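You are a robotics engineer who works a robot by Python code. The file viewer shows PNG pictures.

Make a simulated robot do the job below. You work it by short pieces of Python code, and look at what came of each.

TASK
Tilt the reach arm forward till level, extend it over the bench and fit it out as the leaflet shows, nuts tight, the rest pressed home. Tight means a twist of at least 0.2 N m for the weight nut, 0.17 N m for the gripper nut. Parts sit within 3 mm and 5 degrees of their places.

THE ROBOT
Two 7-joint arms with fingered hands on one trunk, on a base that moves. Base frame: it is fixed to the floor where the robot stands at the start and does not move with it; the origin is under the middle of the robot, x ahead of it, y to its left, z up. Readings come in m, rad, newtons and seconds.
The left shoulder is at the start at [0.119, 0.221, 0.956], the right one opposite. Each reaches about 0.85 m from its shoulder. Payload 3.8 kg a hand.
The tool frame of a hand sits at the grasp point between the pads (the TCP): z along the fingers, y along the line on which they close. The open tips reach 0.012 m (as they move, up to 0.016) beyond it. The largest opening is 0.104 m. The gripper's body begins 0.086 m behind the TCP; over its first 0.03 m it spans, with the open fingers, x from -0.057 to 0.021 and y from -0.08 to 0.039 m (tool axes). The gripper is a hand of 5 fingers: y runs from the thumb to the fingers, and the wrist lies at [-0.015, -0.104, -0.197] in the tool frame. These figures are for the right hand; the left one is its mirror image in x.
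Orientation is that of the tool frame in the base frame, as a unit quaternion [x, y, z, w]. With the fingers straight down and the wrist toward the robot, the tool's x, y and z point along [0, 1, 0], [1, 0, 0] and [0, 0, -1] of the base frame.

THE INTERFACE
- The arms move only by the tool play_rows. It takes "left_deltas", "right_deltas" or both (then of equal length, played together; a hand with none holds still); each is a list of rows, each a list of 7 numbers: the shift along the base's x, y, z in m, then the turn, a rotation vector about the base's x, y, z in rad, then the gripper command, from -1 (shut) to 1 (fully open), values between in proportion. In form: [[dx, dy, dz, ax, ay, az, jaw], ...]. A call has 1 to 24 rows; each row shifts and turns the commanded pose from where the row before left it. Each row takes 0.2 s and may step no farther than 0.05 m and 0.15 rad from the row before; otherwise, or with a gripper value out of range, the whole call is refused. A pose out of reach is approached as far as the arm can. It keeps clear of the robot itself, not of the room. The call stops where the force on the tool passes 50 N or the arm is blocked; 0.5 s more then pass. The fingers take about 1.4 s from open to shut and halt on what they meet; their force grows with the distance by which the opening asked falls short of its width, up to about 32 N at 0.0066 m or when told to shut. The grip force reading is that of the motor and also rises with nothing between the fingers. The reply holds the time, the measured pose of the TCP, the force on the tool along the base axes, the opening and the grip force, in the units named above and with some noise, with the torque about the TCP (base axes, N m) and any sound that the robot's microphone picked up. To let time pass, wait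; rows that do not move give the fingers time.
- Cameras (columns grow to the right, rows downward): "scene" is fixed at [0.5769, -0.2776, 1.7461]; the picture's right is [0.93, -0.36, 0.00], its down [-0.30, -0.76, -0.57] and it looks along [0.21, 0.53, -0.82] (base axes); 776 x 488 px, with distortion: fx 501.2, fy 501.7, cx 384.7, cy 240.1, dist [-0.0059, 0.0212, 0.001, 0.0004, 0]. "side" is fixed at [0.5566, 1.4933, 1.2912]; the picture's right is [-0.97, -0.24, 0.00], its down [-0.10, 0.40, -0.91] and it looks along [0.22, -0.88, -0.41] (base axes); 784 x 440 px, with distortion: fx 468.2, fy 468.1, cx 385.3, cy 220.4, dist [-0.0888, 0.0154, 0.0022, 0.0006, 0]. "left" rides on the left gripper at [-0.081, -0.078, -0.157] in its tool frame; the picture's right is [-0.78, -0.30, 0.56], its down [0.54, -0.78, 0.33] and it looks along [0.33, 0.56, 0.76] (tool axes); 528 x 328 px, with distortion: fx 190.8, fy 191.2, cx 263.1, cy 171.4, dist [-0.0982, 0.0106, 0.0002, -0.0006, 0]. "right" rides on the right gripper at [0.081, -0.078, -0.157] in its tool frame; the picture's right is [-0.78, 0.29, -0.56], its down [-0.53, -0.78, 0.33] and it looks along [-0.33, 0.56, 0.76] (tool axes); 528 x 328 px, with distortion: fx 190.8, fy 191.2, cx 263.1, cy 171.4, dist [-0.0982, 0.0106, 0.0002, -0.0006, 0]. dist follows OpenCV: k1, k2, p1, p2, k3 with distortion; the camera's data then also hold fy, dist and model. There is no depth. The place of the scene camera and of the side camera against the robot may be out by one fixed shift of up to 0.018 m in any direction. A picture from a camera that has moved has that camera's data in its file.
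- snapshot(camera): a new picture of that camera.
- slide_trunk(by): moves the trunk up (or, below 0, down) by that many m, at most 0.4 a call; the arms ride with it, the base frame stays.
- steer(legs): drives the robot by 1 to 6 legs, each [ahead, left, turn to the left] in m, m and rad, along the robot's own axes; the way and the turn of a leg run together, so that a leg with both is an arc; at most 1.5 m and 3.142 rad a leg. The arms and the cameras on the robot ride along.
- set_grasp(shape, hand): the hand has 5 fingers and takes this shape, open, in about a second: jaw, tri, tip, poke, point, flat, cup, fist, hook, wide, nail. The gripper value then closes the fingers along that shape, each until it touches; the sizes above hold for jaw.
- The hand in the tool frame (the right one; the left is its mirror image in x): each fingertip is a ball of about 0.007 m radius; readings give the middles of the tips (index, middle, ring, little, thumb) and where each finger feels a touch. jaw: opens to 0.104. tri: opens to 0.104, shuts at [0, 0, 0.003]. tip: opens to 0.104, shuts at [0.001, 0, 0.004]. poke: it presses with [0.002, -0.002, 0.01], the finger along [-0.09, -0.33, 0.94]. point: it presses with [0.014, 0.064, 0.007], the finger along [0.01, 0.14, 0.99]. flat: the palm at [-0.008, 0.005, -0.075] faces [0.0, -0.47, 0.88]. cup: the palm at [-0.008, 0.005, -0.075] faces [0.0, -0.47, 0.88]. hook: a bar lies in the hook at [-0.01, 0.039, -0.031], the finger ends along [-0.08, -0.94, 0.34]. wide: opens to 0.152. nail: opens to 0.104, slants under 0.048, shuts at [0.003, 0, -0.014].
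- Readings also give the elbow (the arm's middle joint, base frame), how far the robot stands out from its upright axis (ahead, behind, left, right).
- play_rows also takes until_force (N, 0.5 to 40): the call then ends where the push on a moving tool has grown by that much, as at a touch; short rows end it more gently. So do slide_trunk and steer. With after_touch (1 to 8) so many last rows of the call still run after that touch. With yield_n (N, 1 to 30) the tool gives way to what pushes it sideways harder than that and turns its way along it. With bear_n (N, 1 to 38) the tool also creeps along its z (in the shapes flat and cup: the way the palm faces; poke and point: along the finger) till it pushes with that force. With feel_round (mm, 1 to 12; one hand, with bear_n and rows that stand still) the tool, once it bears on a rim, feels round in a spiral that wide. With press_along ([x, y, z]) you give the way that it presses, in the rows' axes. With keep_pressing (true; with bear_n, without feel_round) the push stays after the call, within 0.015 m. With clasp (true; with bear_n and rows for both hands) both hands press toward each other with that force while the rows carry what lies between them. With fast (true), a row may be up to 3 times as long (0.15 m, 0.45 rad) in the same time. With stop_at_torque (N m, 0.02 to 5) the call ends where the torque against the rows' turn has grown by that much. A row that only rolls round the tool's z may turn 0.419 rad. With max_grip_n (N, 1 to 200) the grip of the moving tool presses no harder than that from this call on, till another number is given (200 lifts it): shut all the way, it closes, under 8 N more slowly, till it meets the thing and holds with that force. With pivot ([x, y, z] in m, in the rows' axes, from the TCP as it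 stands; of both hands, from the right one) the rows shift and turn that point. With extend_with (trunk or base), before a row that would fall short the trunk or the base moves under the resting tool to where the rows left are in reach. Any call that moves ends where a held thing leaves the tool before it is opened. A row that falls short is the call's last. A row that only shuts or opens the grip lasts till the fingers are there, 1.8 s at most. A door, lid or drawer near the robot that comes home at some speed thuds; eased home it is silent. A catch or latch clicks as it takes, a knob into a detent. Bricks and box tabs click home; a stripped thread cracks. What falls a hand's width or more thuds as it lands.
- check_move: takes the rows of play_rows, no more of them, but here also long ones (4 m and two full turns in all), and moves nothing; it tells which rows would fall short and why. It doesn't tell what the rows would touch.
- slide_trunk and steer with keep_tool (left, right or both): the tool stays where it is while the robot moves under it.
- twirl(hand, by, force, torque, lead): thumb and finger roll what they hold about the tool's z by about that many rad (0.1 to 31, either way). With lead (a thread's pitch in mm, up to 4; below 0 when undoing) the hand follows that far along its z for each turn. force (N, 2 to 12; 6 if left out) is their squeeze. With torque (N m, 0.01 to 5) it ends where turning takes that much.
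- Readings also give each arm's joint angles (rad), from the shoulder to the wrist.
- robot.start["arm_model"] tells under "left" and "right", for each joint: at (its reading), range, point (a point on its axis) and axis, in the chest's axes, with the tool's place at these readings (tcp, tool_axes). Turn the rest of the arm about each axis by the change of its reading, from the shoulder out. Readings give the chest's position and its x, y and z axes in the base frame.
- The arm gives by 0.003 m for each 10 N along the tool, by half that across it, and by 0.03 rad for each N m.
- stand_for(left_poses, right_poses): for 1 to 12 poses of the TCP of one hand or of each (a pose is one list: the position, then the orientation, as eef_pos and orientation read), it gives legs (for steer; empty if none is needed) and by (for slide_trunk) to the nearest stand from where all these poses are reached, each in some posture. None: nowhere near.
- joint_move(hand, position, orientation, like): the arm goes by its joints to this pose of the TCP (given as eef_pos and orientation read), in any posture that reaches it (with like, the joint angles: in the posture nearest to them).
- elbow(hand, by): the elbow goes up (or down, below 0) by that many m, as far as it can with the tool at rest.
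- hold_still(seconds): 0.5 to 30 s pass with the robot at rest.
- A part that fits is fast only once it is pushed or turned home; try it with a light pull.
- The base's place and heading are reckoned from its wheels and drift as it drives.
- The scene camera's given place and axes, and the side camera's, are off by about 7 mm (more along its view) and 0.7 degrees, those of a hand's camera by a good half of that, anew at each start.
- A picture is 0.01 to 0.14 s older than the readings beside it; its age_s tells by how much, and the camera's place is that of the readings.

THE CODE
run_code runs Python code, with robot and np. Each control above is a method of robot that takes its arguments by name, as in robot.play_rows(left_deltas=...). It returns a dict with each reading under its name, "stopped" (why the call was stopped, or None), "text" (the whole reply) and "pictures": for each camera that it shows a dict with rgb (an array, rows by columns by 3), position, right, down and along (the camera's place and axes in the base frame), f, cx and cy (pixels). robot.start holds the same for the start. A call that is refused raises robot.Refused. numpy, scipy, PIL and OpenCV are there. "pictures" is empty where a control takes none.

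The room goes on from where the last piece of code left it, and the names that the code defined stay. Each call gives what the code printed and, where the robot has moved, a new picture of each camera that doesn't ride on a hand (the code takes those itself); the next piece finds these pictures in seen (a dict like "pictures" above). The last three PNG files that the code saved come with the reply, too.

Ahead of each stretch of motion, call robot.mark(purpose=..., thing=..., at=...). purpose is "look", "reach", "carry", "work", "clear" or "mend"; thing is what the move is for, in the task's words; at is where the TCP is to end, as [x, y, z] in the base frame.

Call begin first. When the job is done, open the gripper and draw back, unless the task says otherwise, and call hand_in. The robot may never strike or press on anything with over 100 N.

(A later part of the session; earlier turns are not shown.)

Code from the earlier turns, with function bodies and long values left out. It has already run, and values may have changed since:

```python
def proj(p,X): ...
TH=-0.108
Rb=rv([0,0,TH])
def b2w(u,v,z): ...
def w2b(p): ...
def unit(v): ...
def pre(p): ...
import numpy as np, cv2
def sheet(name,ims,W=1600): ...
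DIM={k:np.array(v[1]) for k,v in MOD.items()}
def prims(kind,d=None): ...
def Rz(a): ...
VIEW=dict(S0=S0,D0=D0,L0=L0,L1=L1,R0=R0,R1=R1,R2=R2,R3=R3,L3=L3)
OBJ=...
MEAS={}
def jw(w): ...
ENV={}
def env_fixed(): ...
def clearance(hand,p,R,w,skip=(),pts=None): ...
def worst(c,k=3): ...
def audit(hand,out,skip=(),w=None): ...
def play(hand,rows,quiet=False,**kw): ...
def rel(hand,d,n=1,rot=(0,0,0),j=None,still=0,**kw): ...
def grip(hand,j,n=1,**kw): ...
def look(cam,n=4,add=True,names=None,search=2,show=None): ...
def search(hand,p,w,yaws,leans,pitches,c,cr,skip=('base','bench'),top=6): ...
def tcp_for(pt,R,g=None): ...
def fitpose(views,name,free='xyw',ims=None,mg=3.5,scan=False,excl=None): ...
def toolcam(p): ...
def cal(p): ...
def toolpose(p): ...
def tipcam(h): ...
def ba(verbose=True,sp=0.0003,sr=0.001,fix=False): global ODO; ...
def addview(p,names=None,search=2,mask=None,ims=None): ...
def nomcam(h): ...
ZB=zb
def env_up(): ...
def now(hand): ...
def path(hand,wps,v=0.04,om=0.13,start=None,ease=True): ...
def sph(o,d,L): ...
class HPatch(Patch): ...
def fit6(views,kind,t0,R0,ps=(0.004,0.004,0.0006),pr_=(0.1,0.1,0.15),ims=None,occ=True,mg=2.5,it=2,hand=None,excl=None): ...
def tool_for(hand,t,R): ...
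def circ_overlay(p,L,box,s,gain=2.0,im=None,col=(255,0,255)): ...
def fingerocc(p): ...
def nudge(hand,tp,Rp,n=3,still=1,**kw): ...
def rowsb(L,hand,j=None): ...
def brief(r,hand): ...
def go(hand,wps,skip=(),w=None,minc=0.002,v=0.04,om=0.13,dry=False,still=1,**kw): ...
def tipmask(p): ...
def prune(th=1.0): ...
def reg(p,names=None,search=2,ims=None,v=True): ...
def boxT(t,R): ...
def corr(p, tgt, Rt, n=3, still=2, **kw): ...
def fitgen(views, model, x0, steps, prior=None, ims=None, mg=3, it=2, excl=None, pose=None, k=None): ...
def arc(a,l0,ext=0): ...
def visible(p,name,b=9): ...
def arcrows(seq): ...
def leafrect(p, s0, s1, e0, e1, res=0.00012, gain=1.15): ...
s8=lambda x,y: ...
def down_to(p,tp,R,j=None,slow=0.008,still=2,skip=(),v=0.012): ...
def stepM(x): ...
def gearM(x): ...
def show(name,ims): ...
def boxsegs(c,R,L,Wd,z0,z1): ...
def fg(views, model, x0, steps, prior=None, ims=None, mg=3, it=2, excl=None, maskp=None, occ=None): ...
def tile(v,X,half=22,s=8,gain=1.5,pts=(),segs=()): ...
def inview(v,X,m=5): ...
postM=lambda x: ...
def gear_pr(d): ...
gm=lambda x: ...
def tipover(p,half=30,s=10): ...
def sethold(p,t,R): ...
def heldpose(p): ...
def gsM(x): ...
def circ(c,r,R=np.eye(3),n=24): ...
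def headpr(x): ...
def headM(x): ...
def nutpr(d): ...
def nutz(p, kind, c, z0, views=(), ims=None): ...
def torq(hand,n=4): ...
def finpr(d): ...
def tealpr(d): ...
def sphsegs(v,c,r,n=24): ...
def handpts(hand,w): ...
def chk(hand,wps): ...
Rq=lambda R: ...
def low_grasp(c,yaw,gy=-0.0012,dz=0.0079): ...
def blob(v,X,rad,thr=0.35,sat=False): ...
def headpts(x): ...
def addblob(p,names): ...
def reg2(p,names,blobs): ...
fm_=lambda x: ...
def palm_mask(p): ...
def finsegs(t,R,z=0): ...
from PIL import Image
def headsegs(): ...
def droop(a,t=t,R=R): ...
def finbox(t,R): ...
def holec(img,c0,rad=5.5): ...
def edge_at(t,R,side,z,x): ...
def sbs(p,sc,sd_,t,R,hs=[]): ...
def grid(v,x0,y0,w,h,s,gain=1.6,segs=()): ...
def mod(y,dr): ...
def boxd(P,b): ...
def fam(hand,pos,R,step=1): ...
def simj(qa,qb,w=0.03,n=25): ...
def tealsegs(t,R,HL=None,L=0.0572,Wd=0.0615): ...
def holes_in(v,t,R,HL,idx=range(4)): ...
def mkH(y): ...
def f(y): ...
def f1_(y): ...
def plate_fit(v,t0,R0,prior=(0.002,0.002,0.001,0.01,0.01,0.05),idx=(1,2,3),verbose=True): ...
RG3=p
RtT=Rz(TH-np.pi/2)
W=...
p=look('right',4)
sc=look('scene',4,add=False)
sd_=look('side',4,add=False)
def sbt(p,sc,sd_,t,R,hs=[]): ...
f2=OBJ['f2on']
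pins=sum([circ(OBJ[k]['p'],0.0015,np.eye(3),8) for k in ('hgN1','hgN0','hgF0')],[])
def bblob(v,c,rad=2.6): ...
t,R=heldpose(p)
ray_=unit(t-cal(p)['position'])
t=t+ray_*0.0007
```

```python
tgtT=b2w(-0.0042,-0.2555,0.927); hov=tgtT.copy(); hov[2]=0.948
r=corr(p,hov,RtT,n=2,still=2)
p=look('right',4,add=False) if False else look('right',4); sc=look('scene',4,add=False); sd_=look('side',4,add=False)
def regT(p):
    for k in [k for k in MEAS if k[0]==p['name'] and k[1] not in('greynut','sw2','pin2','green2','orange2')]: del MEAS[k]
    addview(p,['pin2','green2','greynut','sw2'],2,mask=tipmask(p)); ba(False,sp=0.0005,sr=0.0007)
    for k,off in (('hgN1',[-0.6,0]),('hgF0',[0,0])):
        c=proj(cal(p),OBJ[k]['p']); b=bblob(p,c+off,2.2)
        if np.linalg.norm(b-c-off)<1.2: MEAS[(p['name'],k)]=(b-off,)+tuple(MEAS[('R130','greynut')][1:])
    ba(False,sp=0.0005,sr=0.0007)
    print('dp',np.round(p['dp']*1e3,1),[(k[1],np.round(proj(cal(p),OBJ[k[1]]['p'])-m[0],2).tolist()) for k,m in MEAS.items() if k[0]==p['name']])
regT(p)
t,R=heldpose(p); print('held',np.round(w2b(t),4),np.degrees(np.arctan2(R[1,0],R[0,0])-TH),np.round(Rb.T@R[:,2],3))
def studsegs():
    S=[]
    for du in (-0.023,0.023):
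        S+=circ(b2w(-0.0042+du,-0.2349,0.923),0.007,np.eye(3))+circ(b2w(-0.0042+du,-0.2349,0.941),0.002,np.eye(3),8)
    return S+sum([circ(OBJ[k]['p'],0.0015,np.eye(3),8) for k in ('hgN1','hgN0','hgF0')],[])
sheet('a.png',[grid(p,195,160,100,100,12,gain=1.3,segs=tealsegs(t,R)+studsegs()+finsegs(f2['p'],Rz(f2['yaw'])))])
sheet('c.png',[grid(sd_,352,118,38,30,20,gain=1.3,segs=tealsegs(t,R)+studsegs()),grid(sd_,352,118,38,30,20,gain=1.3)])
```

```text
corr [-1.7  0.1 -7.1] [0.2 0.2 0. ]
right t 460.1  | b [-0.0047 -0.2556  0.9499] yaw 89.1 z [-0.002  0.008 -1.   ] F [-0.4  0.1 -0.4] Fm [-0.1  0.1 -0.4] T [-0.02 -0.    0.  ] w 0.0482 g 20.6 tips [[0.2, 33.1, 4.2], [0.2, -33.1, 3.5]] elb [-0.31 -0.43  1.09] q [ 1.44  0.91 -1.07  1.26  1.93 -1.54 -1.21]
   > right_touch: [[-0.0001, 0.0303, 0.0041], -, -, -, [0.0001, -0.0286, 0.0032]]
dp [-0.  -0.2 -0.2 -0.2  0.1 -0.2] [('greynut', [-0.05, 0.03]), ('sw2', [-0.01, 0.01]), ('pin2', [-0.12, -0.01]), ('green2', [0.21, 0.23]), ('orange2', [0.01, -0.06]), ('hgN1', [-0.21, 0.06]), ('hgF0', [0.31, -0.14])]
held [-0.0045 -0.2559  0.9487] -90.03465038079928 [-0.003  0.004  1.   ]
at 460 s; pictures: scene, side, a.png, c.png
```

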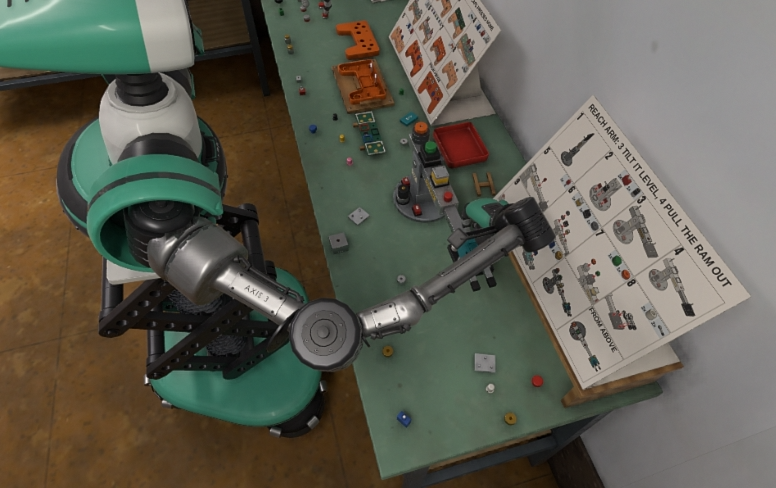

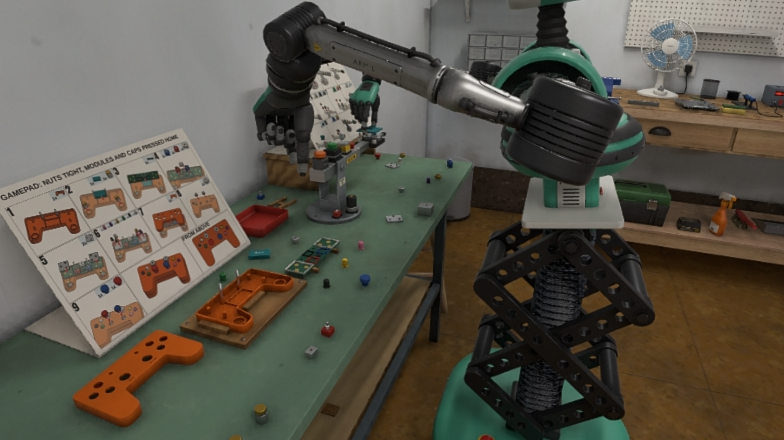

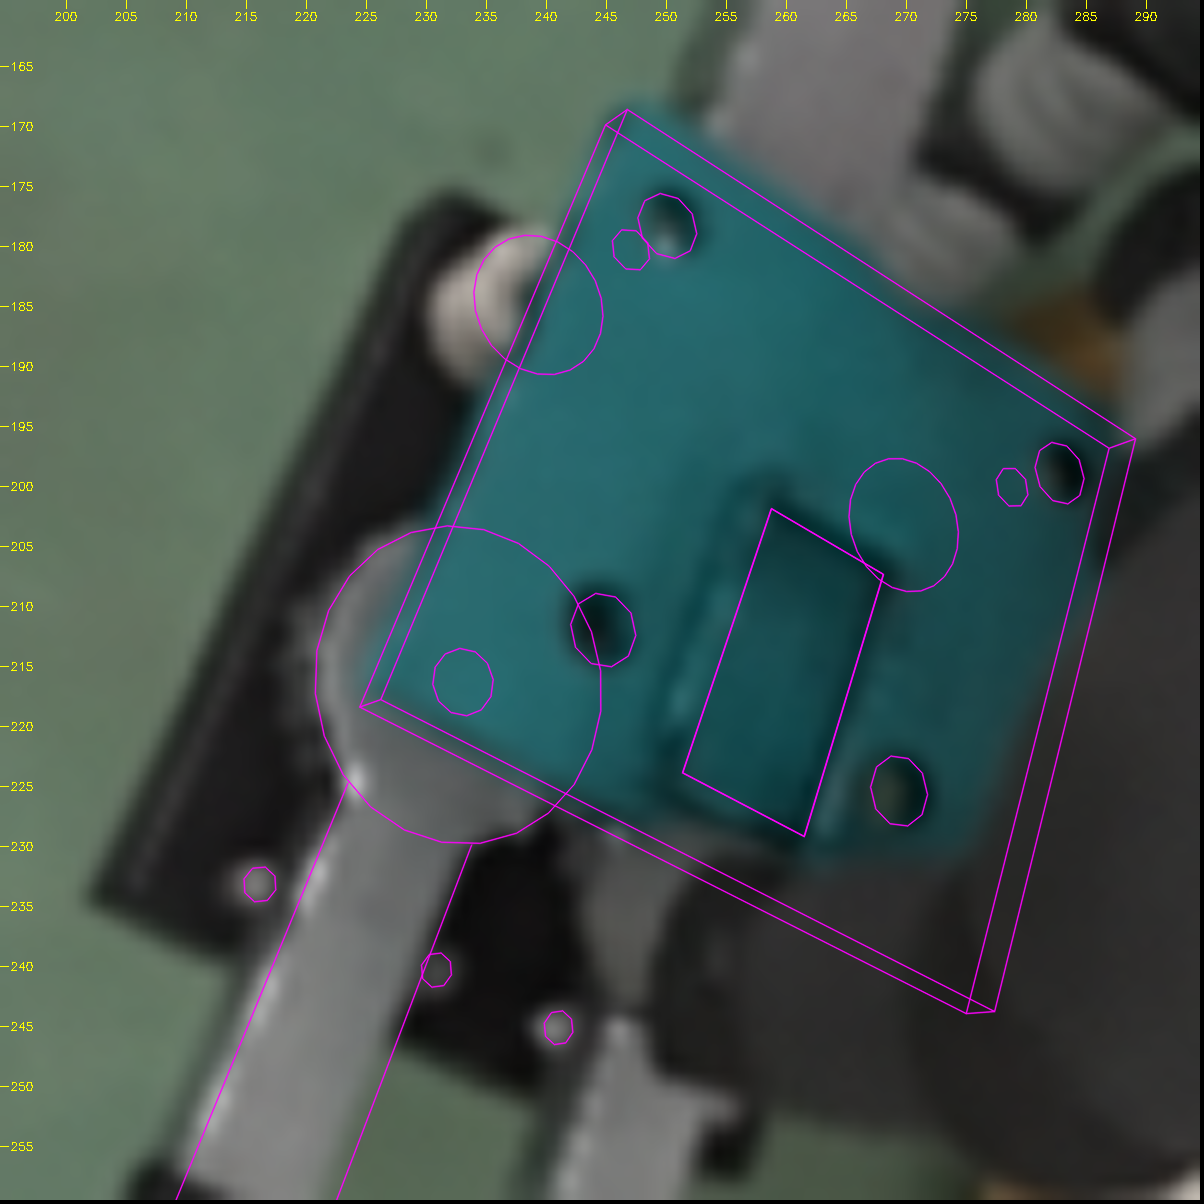

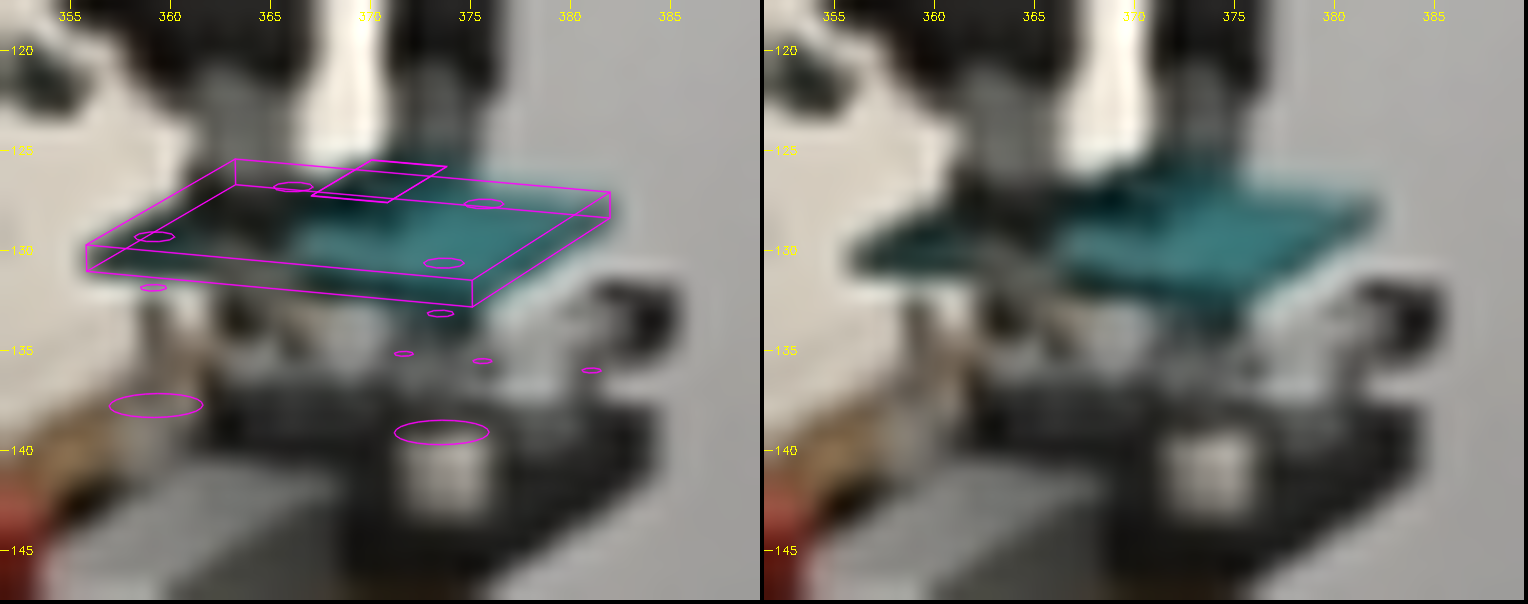

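```python
robot.mark(purpose='work',thing='teal top plate onto the studs',at=[float(x) for x in toolpose(p)[0]-[0,0,0.02]])
rows=rowsb([[0.0002,0.0003,-0.001]]+[[0,0,-0.0015]]*6,'right')
r=play('right',rows,until_force=2.5)
p=look('right',4); sc=look('scene',4,add=False); sd_=look('side',4,add=False); regT(p)
t,R=heldpose(p); print('held',np.round(w2b(t),4),np.degrees(np.arctan2(R[1,0],R[0,0])-TH),np.round(Rb.T@R[:,2],3))
sheet('a.png',[grid(p,205,155,95,100,8,gain=1.5,segs=tealsegs(t,R)+studsegs()),grid(p,205,155,95,100,8,gain=1.7)])
sheet('c.png',[grid(sd_,352,118,38,30,20,gain=1.3,segs=tealsegs(t,R)+studsegs()),grid(sd_,352,118,38,30,20,gain=1.3)])
```

```text
right t 461.9  | b [-0.0035 -0.2547  0.9398] yaw 89.1 z [-0.002  0.008 -1.   ] F [-0.4 -0.  -0.1]  T [ 0.05 -0.02  0.  ] w 0.0482 g 19.7 tips [[0.2, 33.1, 4.2], [0.2, -33.1, 3.5]] elb [-0.31 -0.42  1.09] q [ 1.42  0.91 -1.07  1.26  1.93 -1.53 -1.22]
   > right_touch: [[0.0002, 0.029, 0.0038], -, -, -, [0.0004, -0.0293, 0.0028]]
dp [ 0.  -0.7 -0.  -0.1  0.  -0.4] [('greynut', [0.1, -0.08]), ('sw2', [0.01, -0.02]), ('pin2', [0.06, -0.15]), ('green2', [0.12, 0.39]), ('orange2', [-0.31, -0.05]), ('hgF0', [-0.75, 0.23])]
held [-0.0041 -0.2559  0.9389] -90.02097598605414 [-0.001  0.002  1.   ]
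at 462 s; pictures: scene, side, a.png, c.png
```

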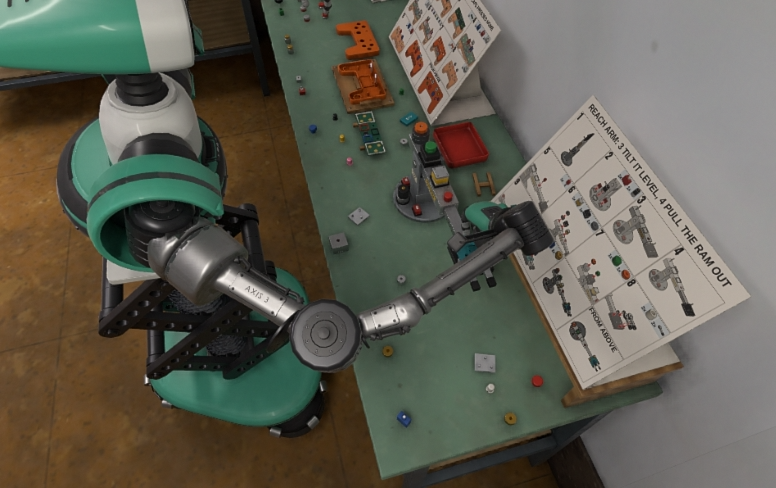

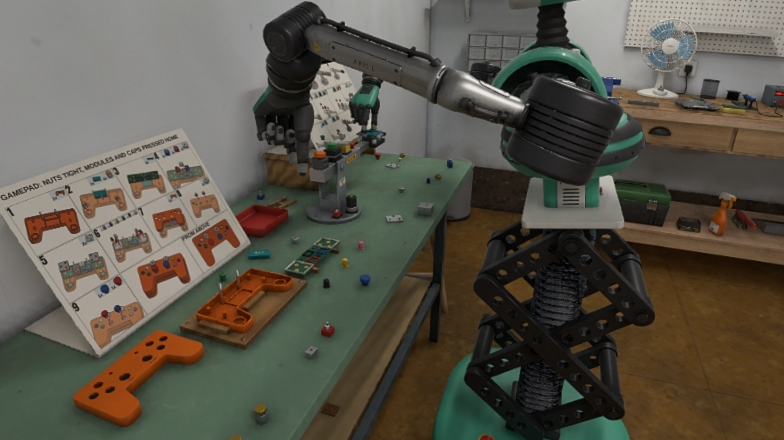

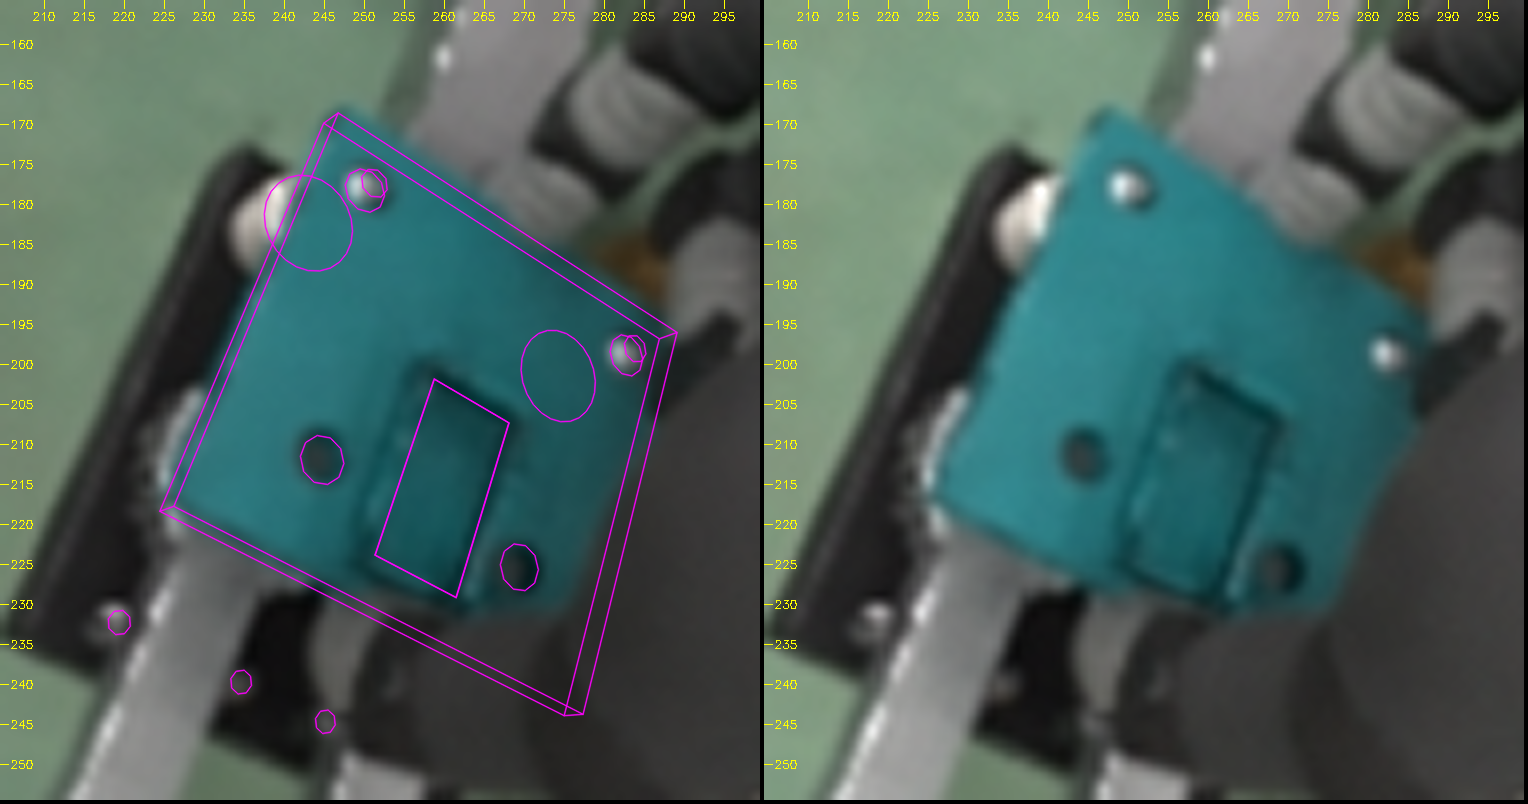

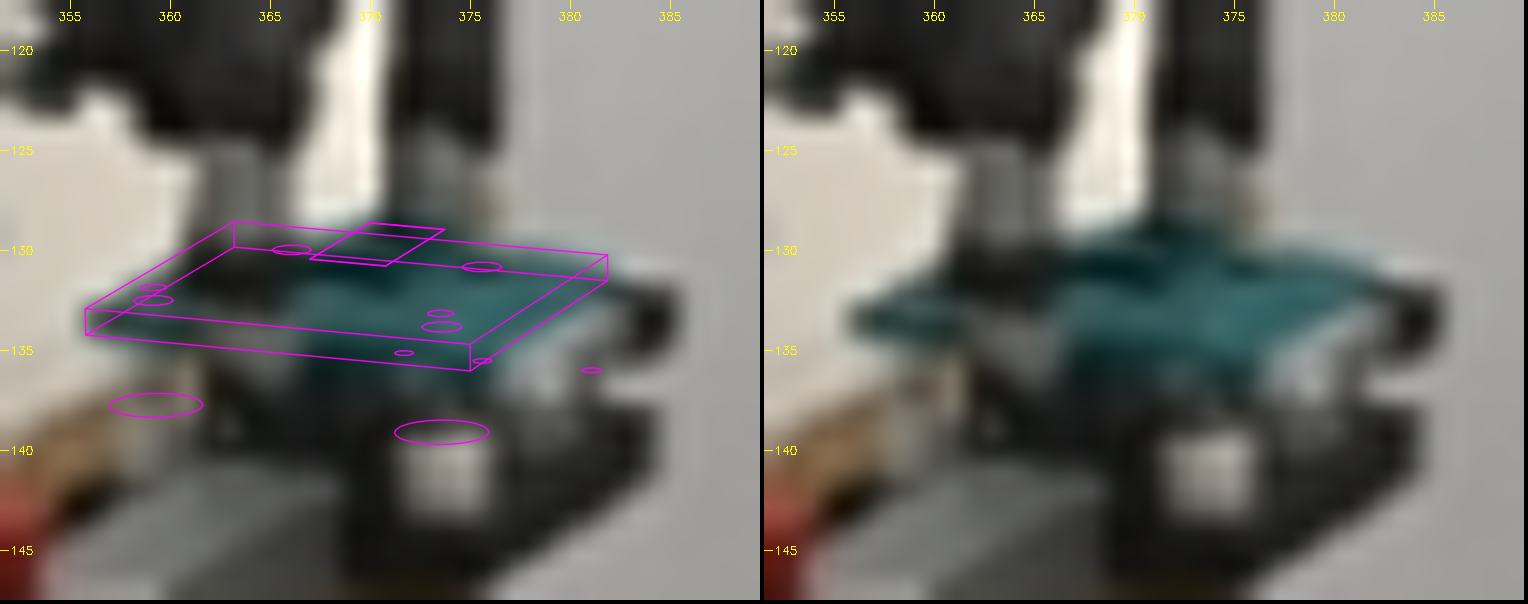

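```python
rows=rowsb([[0,0,-0.002]]*3+[[0,0,-0.0012]]*6,'right')
r=play('right',rows,until_force=2.5)
p=look('right',4); sc=look('scene',4,add=False); sd_=look('side',4,add=False); regT(p)
t,R=heldpose(p); print('held',np.round(w2b(t),4),np.degrees(np.arctan2(R[1,0],R[0,0])-TH),np.round(Rb.T@R[:,2],3))
sheet('a.png',[grid(p,205,155,95,100,8,gain=1.5,segs=tealsegs(t,R)+studsegs()),grid(p,205,155,95,100,8,gain=1.7)])
sheet('c.png',[grid(sd_,352,118,38,30,20,gain=1.3,segs=tealsegs(t,R)+studsegs()),grid(sd_,352,118,38,30,20,gain=1.3)])
```

```text
right t 464.1 STOP stopped in row 9 (right hand): the force on the tool changed by as much as was asked; the  | b [-0.003  -0.2553  0.9299] yaw 89.1 z [-0.002  0.01  -1.   ] F [-0.2 -0.5  0.5]  T [0.06 0.01 0.  ] w 0.0485 g 20.8 tips [[0.2, 33.1, 4.2], [0.2, -33.1, 3.5]] elb [-0.31 -0.43  1.08] q [ 1.4   0.9  -1.07  1.25  1.92 -1.52 -1.23]
   > right_touch: [[-0.0003, 0.031, 0.0036], -, -, -, [0.0003, -0.0294, 0.0031]]
dp [ 0.4 -0.5 -1.  -0.8 -0.1 -0.4] [('greynut', [0.12, 0.11]), ('sw2', [-0.02, -0.06]), ('pin2', [0.03, -0.18]), ('green2', [-0.07, 0.22]), ('orange2', [-0.0, 0.1]), ('hgN1', [-0.07, 0.02])]
held [-0.0034 -0.2556  0.9295] -89.94602472980361 [-0.002  0.002  1.   ]
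at 464 s; pictures: scene, side, a.png, c.png
```

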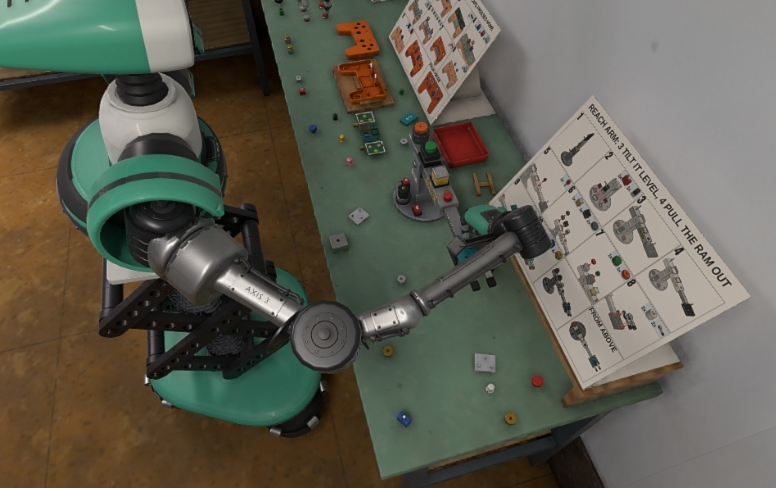

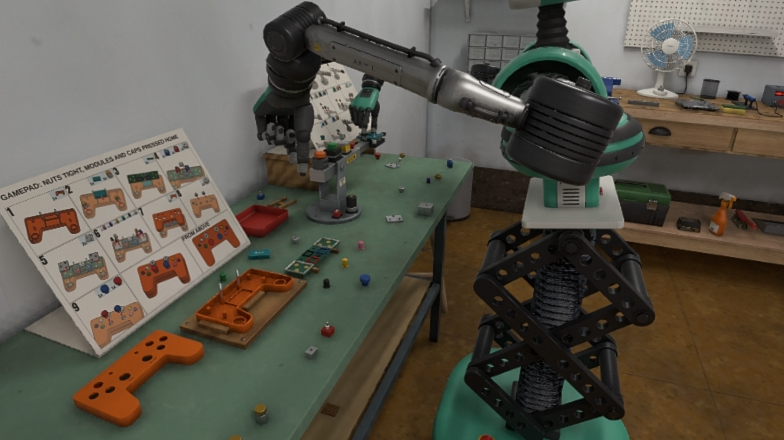

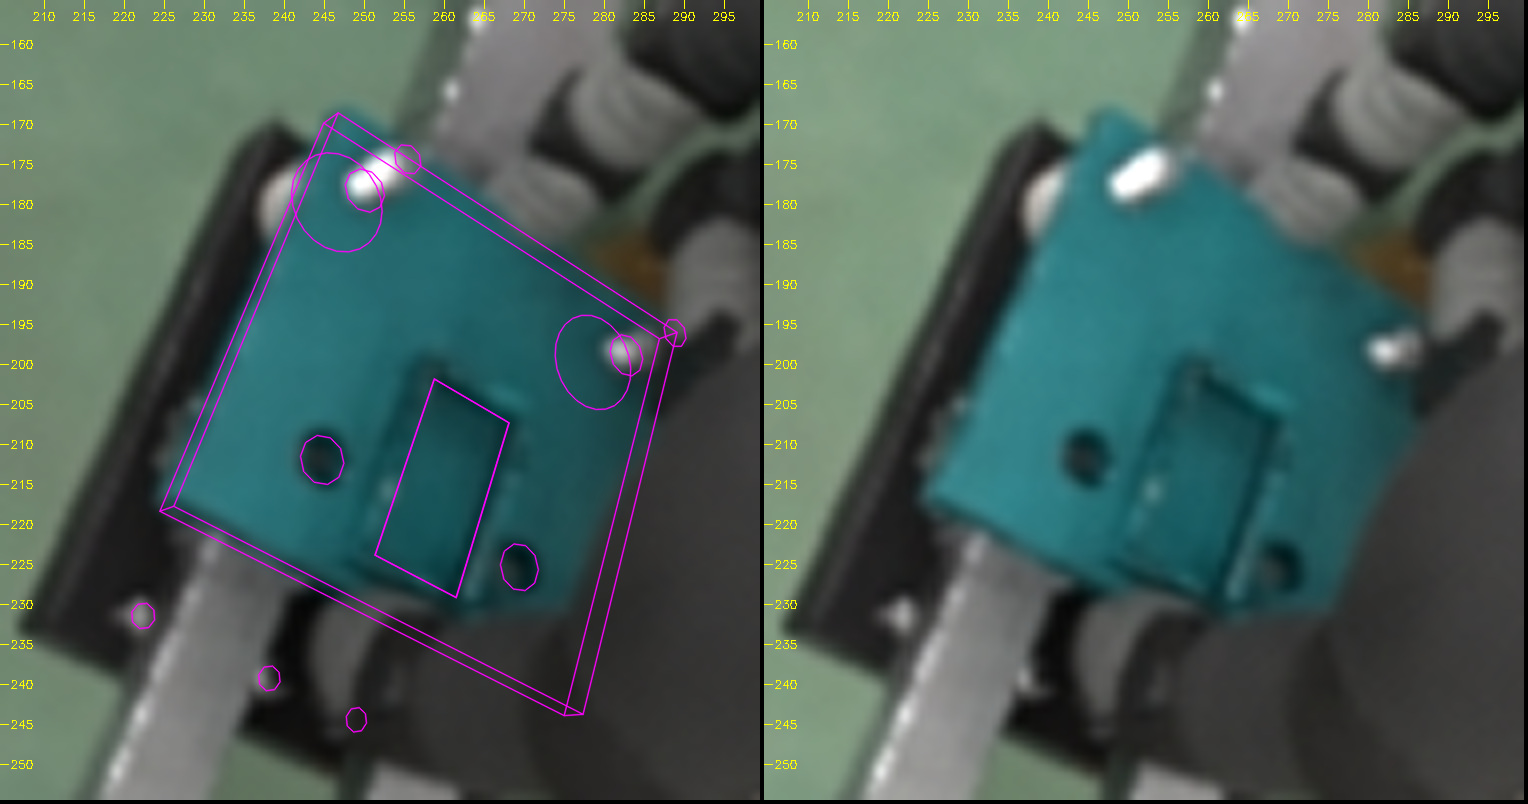

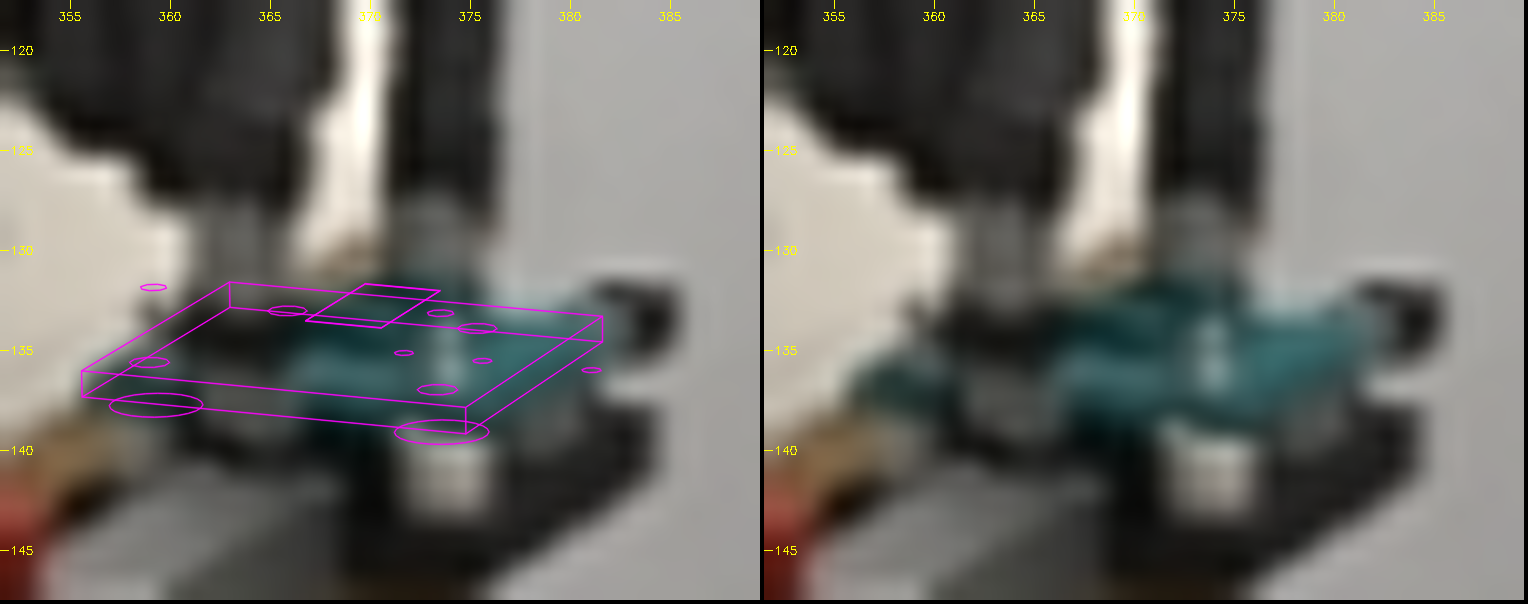

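```python
robot.mark(purpose='clear',thing='teal top plate',at=[float(x) for x in toolpose(p)[0]+[0,0,0.03]])
r=play('right',rowsb([[0,0,0.0005],[0,0,0.0005],[0,0,0],[0,0,0]],'right',jw(0.065)))
p=look('right',4); sc=look('scene',4,add=False); sd_=look('side',4,add=False); regT(p)
sheet('a.png',[grid(p,205,155,95,100,8,gain=1.5,segs=tealsegs(tgtT,RtT)+studsegs()),grid(p,205,155,95,100,8,gain=1.7)])
sheet('c.png',[grid(sd_,352,118,38,30,20,gain=1.3,segs=tealsegs(tgtT,RtT)+studsegs()),grid(sd_,352,118,38,30,20,gain=1.3)])
```

```text
right t 466.1  | b [-0.0023 -0.2541  0.931 ] yaw 89.1 z [-0.002  0.008 -1.   ] F [-0.2  0.7 -0.2] Fm [-0.1 -0.1  0.1] T [ 0.02  0.05 -0.01] w 0.066 g 0.0 tips [[0.8, 39.0, 3.8], [-0.1, -41.1, 3.6]] elb [-0.31 -0.43  1.08] q [ 1.4   0.91 -1.07  1.26  1.92 -1.52 -1.23]
dp [ 0.6  0.3  0.3 -0.1 -0.1  0.3] [('greynut', [-0.01, -0.04]), ('sw2', [-0.01, -0.05]), ('pin2', [-0.02, -0.16]), ('green2', [0.02, 0.17]), ('orange2', [-0.11, -0.02]), ('hgN1', [0.15, 0.07])]
at 466 s; pictures: scene, side, a.png, c.png
```

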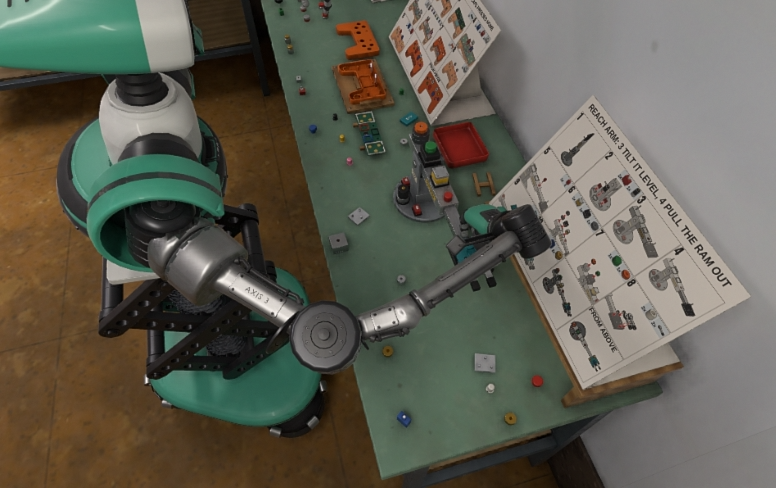

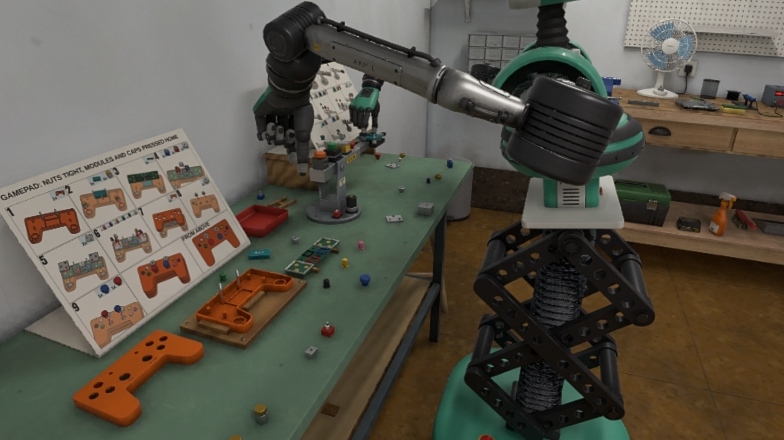

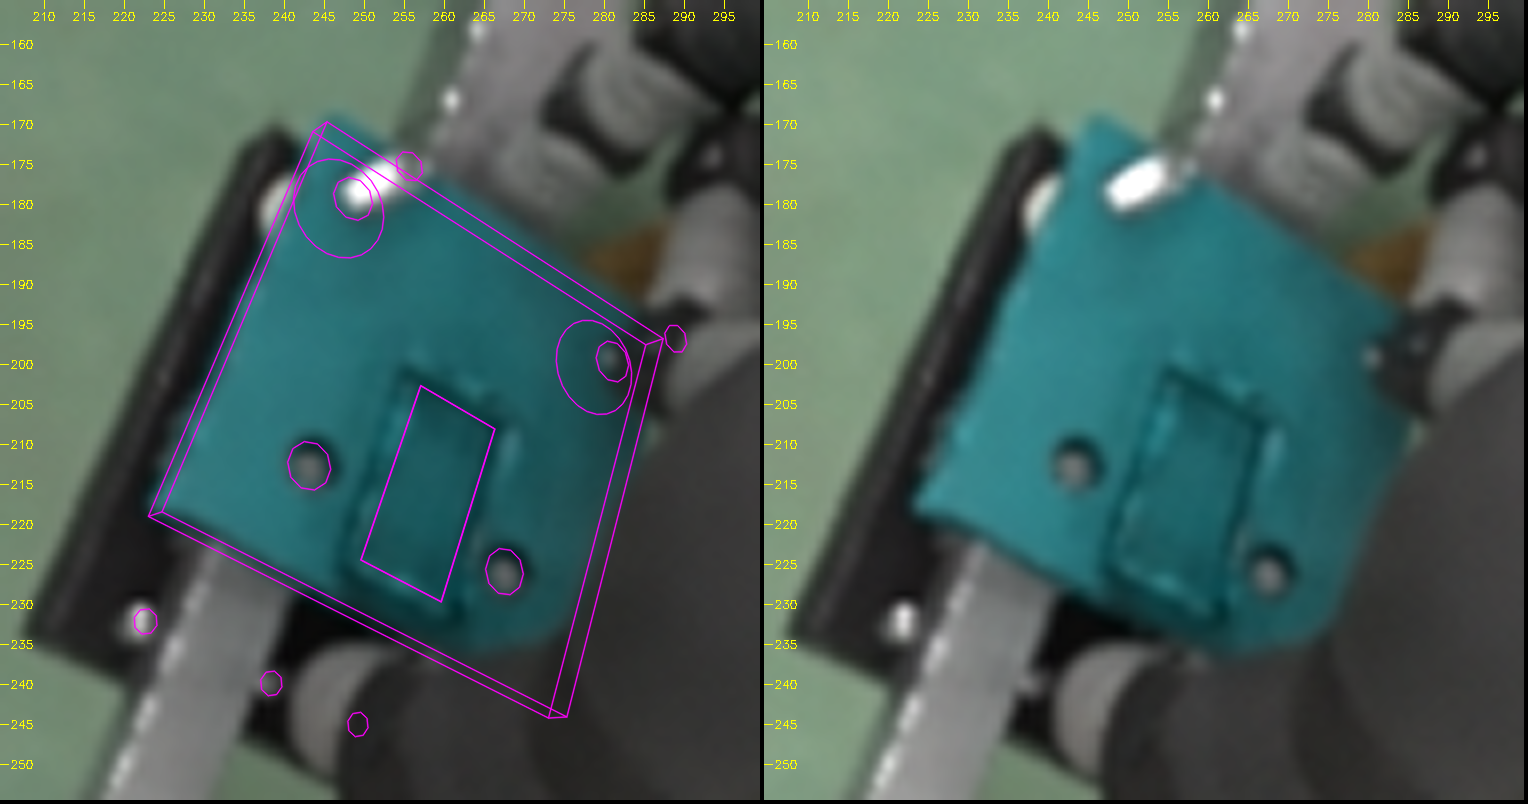

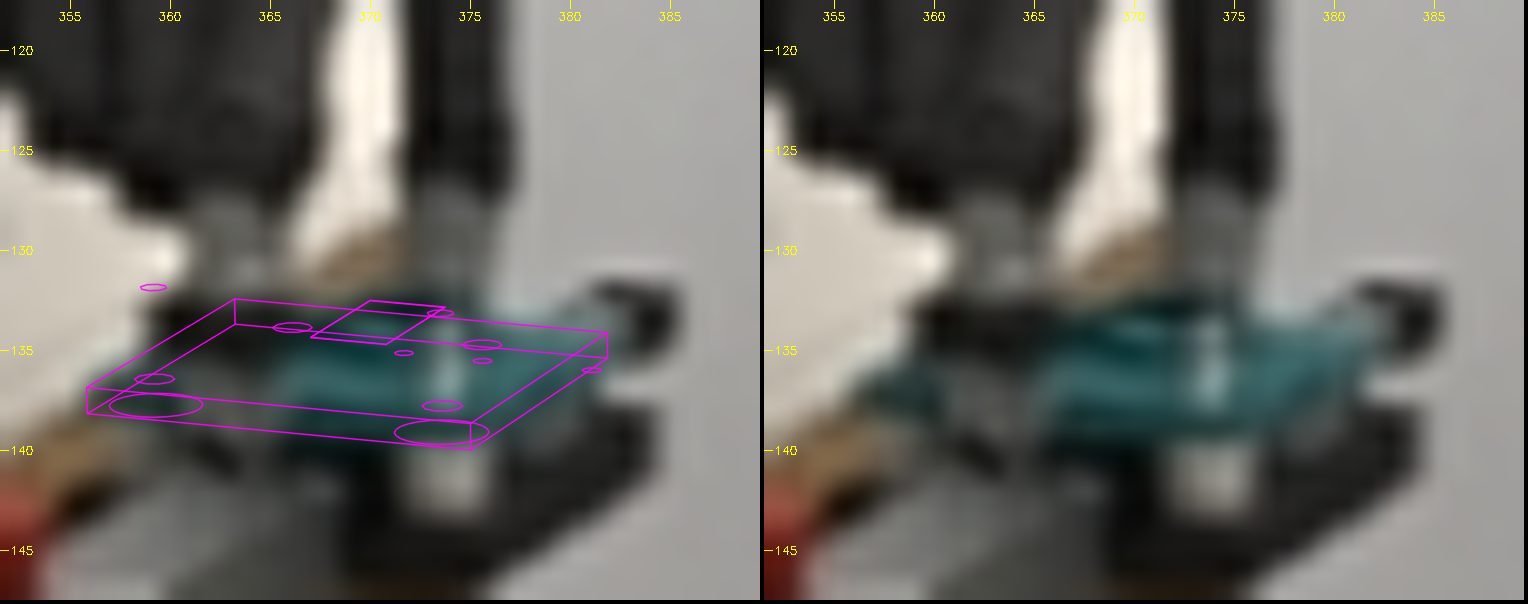

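```python
pS=p
OBJ['teal2']={'kind':'teal','p':tgtT.copy(),'yaw':TH-np.pi/2,'flat':True,'nomeas':True}
ENV['tealp']=(-0.035,0.0266,-0.2845,-0.226,0.91,0.927); ENV['ssk']=(-0.0122,0.0038,-0.2815,-0.253,0.91,0.930)
A=[leafrect(VIEW[k],0.235,0.34,0.005,0.095,res=0.00014) for k in ('R198',pS['name'],'R41','R42')]
sheet('a.png',A)
sv=OBJ['servo']; print(w2b(sv['p']),np.degrees(sv['yaw']-TH),DIM.get('servo'),prims('servo'))
T=[]
for k,v in VIEW.items():
    if v['cam']=='right' and inview(v,sv['p']):
        d=np.linalg.norm(np.array(v['position'])-sv['p']); 
        if d<0.33: T.append((d,k))
T.sort(); print(T)
sheet('b.png',[tile(VIEW[k],sv['p'],int(5.5/d),390/(2*int(5.5/d)),1.9) for d,k in T[:7]]+[tile(sc,sv['p'],14,14,1.8)])
```

```text
[-0.2035 -0.4879  0.8022] -50.0 [0.023 0.012 0.022 0.    0.003] [('box', 0, 0, 0, np.float64(0.023), np.float64(0.012), np.float64(-0.022), 0), ('cyl', 1, np.float64(0.0), 0, 0.0055, 0, 0.003), ('cyl', 2, np.float64(0.0), 0, 0.0024, 0.003, np.float64(0.006), 0, 1)]
[(np.float64(0.1608048910424616), 'R25'), (np.float64(0.1627874911205343), 'R26'), (np.float64(0.17717940289947162), 'R24'), (np.float64(0.19351557012803056), 'R138'), (np.float64(0.1977264058055885), 'R137'), (np.float64(0.2175671761760308), 'R135'), (np.float64(0.2899098239696634), 'R11'), (np.float64(0.3147804873660565), 'R13')]
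at 466 s; pictures: a.png, b.png
```

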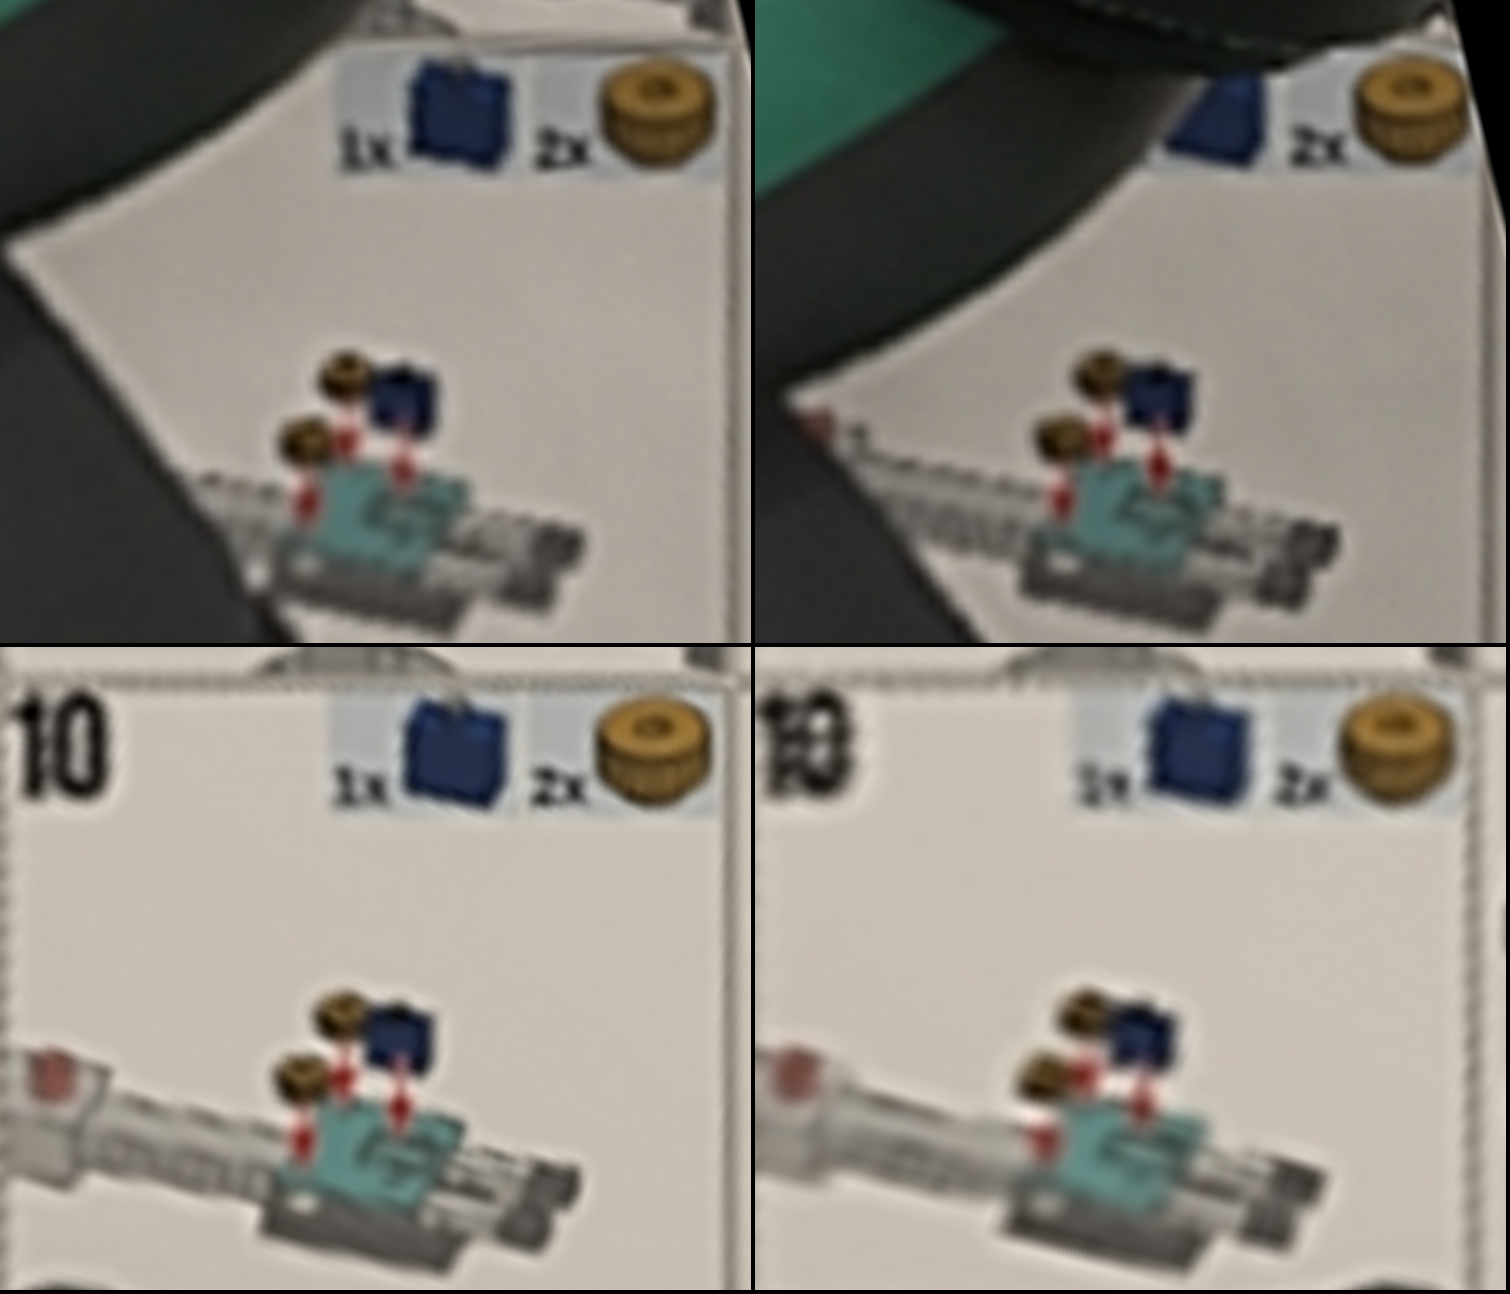

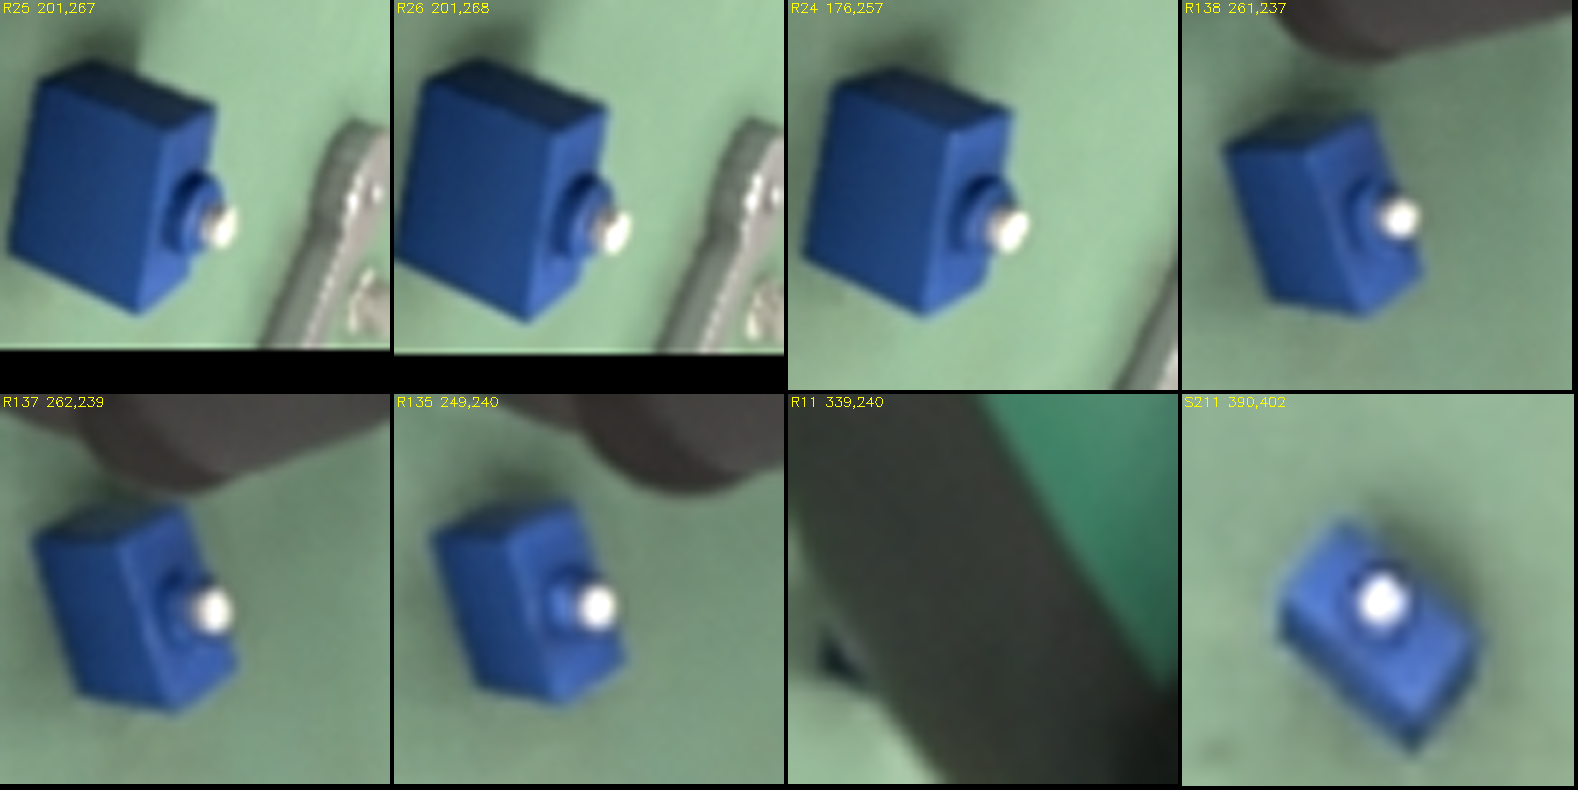

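```python
def svpr(L,Wd,H): return [('box',0,0,0,L,Wd,-H,0),('cyl',0,0,0,0.0046,0,0.003),('cyl',2,0,0,0.0024,0.003,0.0065,0,1)]
svM=lambda x:(svpr(x[3],x[4],x[5]),Rz(TH+x[2]),b2w(x[0],x[1],ZB+x[5]))
ims=[]
xs=fg([VIEW['R137'],VIEW['R135'],VIEW['R24'],sc],svM,[-0.204,-0.490,np.radians(-50),0.023,0.012,0.022],[0.0003,0.0003,0.015,0.0003,0.0003,0.0003],ims=ims,it=3)
print(np.degrees(xs[2]))
pr,Rs,ts=svM(xs)
sheet('a.png',[tile(v,ts,h,390/(2*h),1.9,segs=boxsegs(ts,Rs,xs[3],xs[4],-xs[5],0)) for v,h in ((VIEW['R137'],27),(VIEW['R135'],25),(VIEW['R24'],31),(sc,14))]+ims)
```

```text
x [-0.2051 -0.4901 -0.9956  0.0229  0.0128  0.0211] sd [0.09 0.04 8.51 0.11 0.16 0.1 ] rms 5.3
-57.044546683950905
at 466 s; pictures: a.png
```

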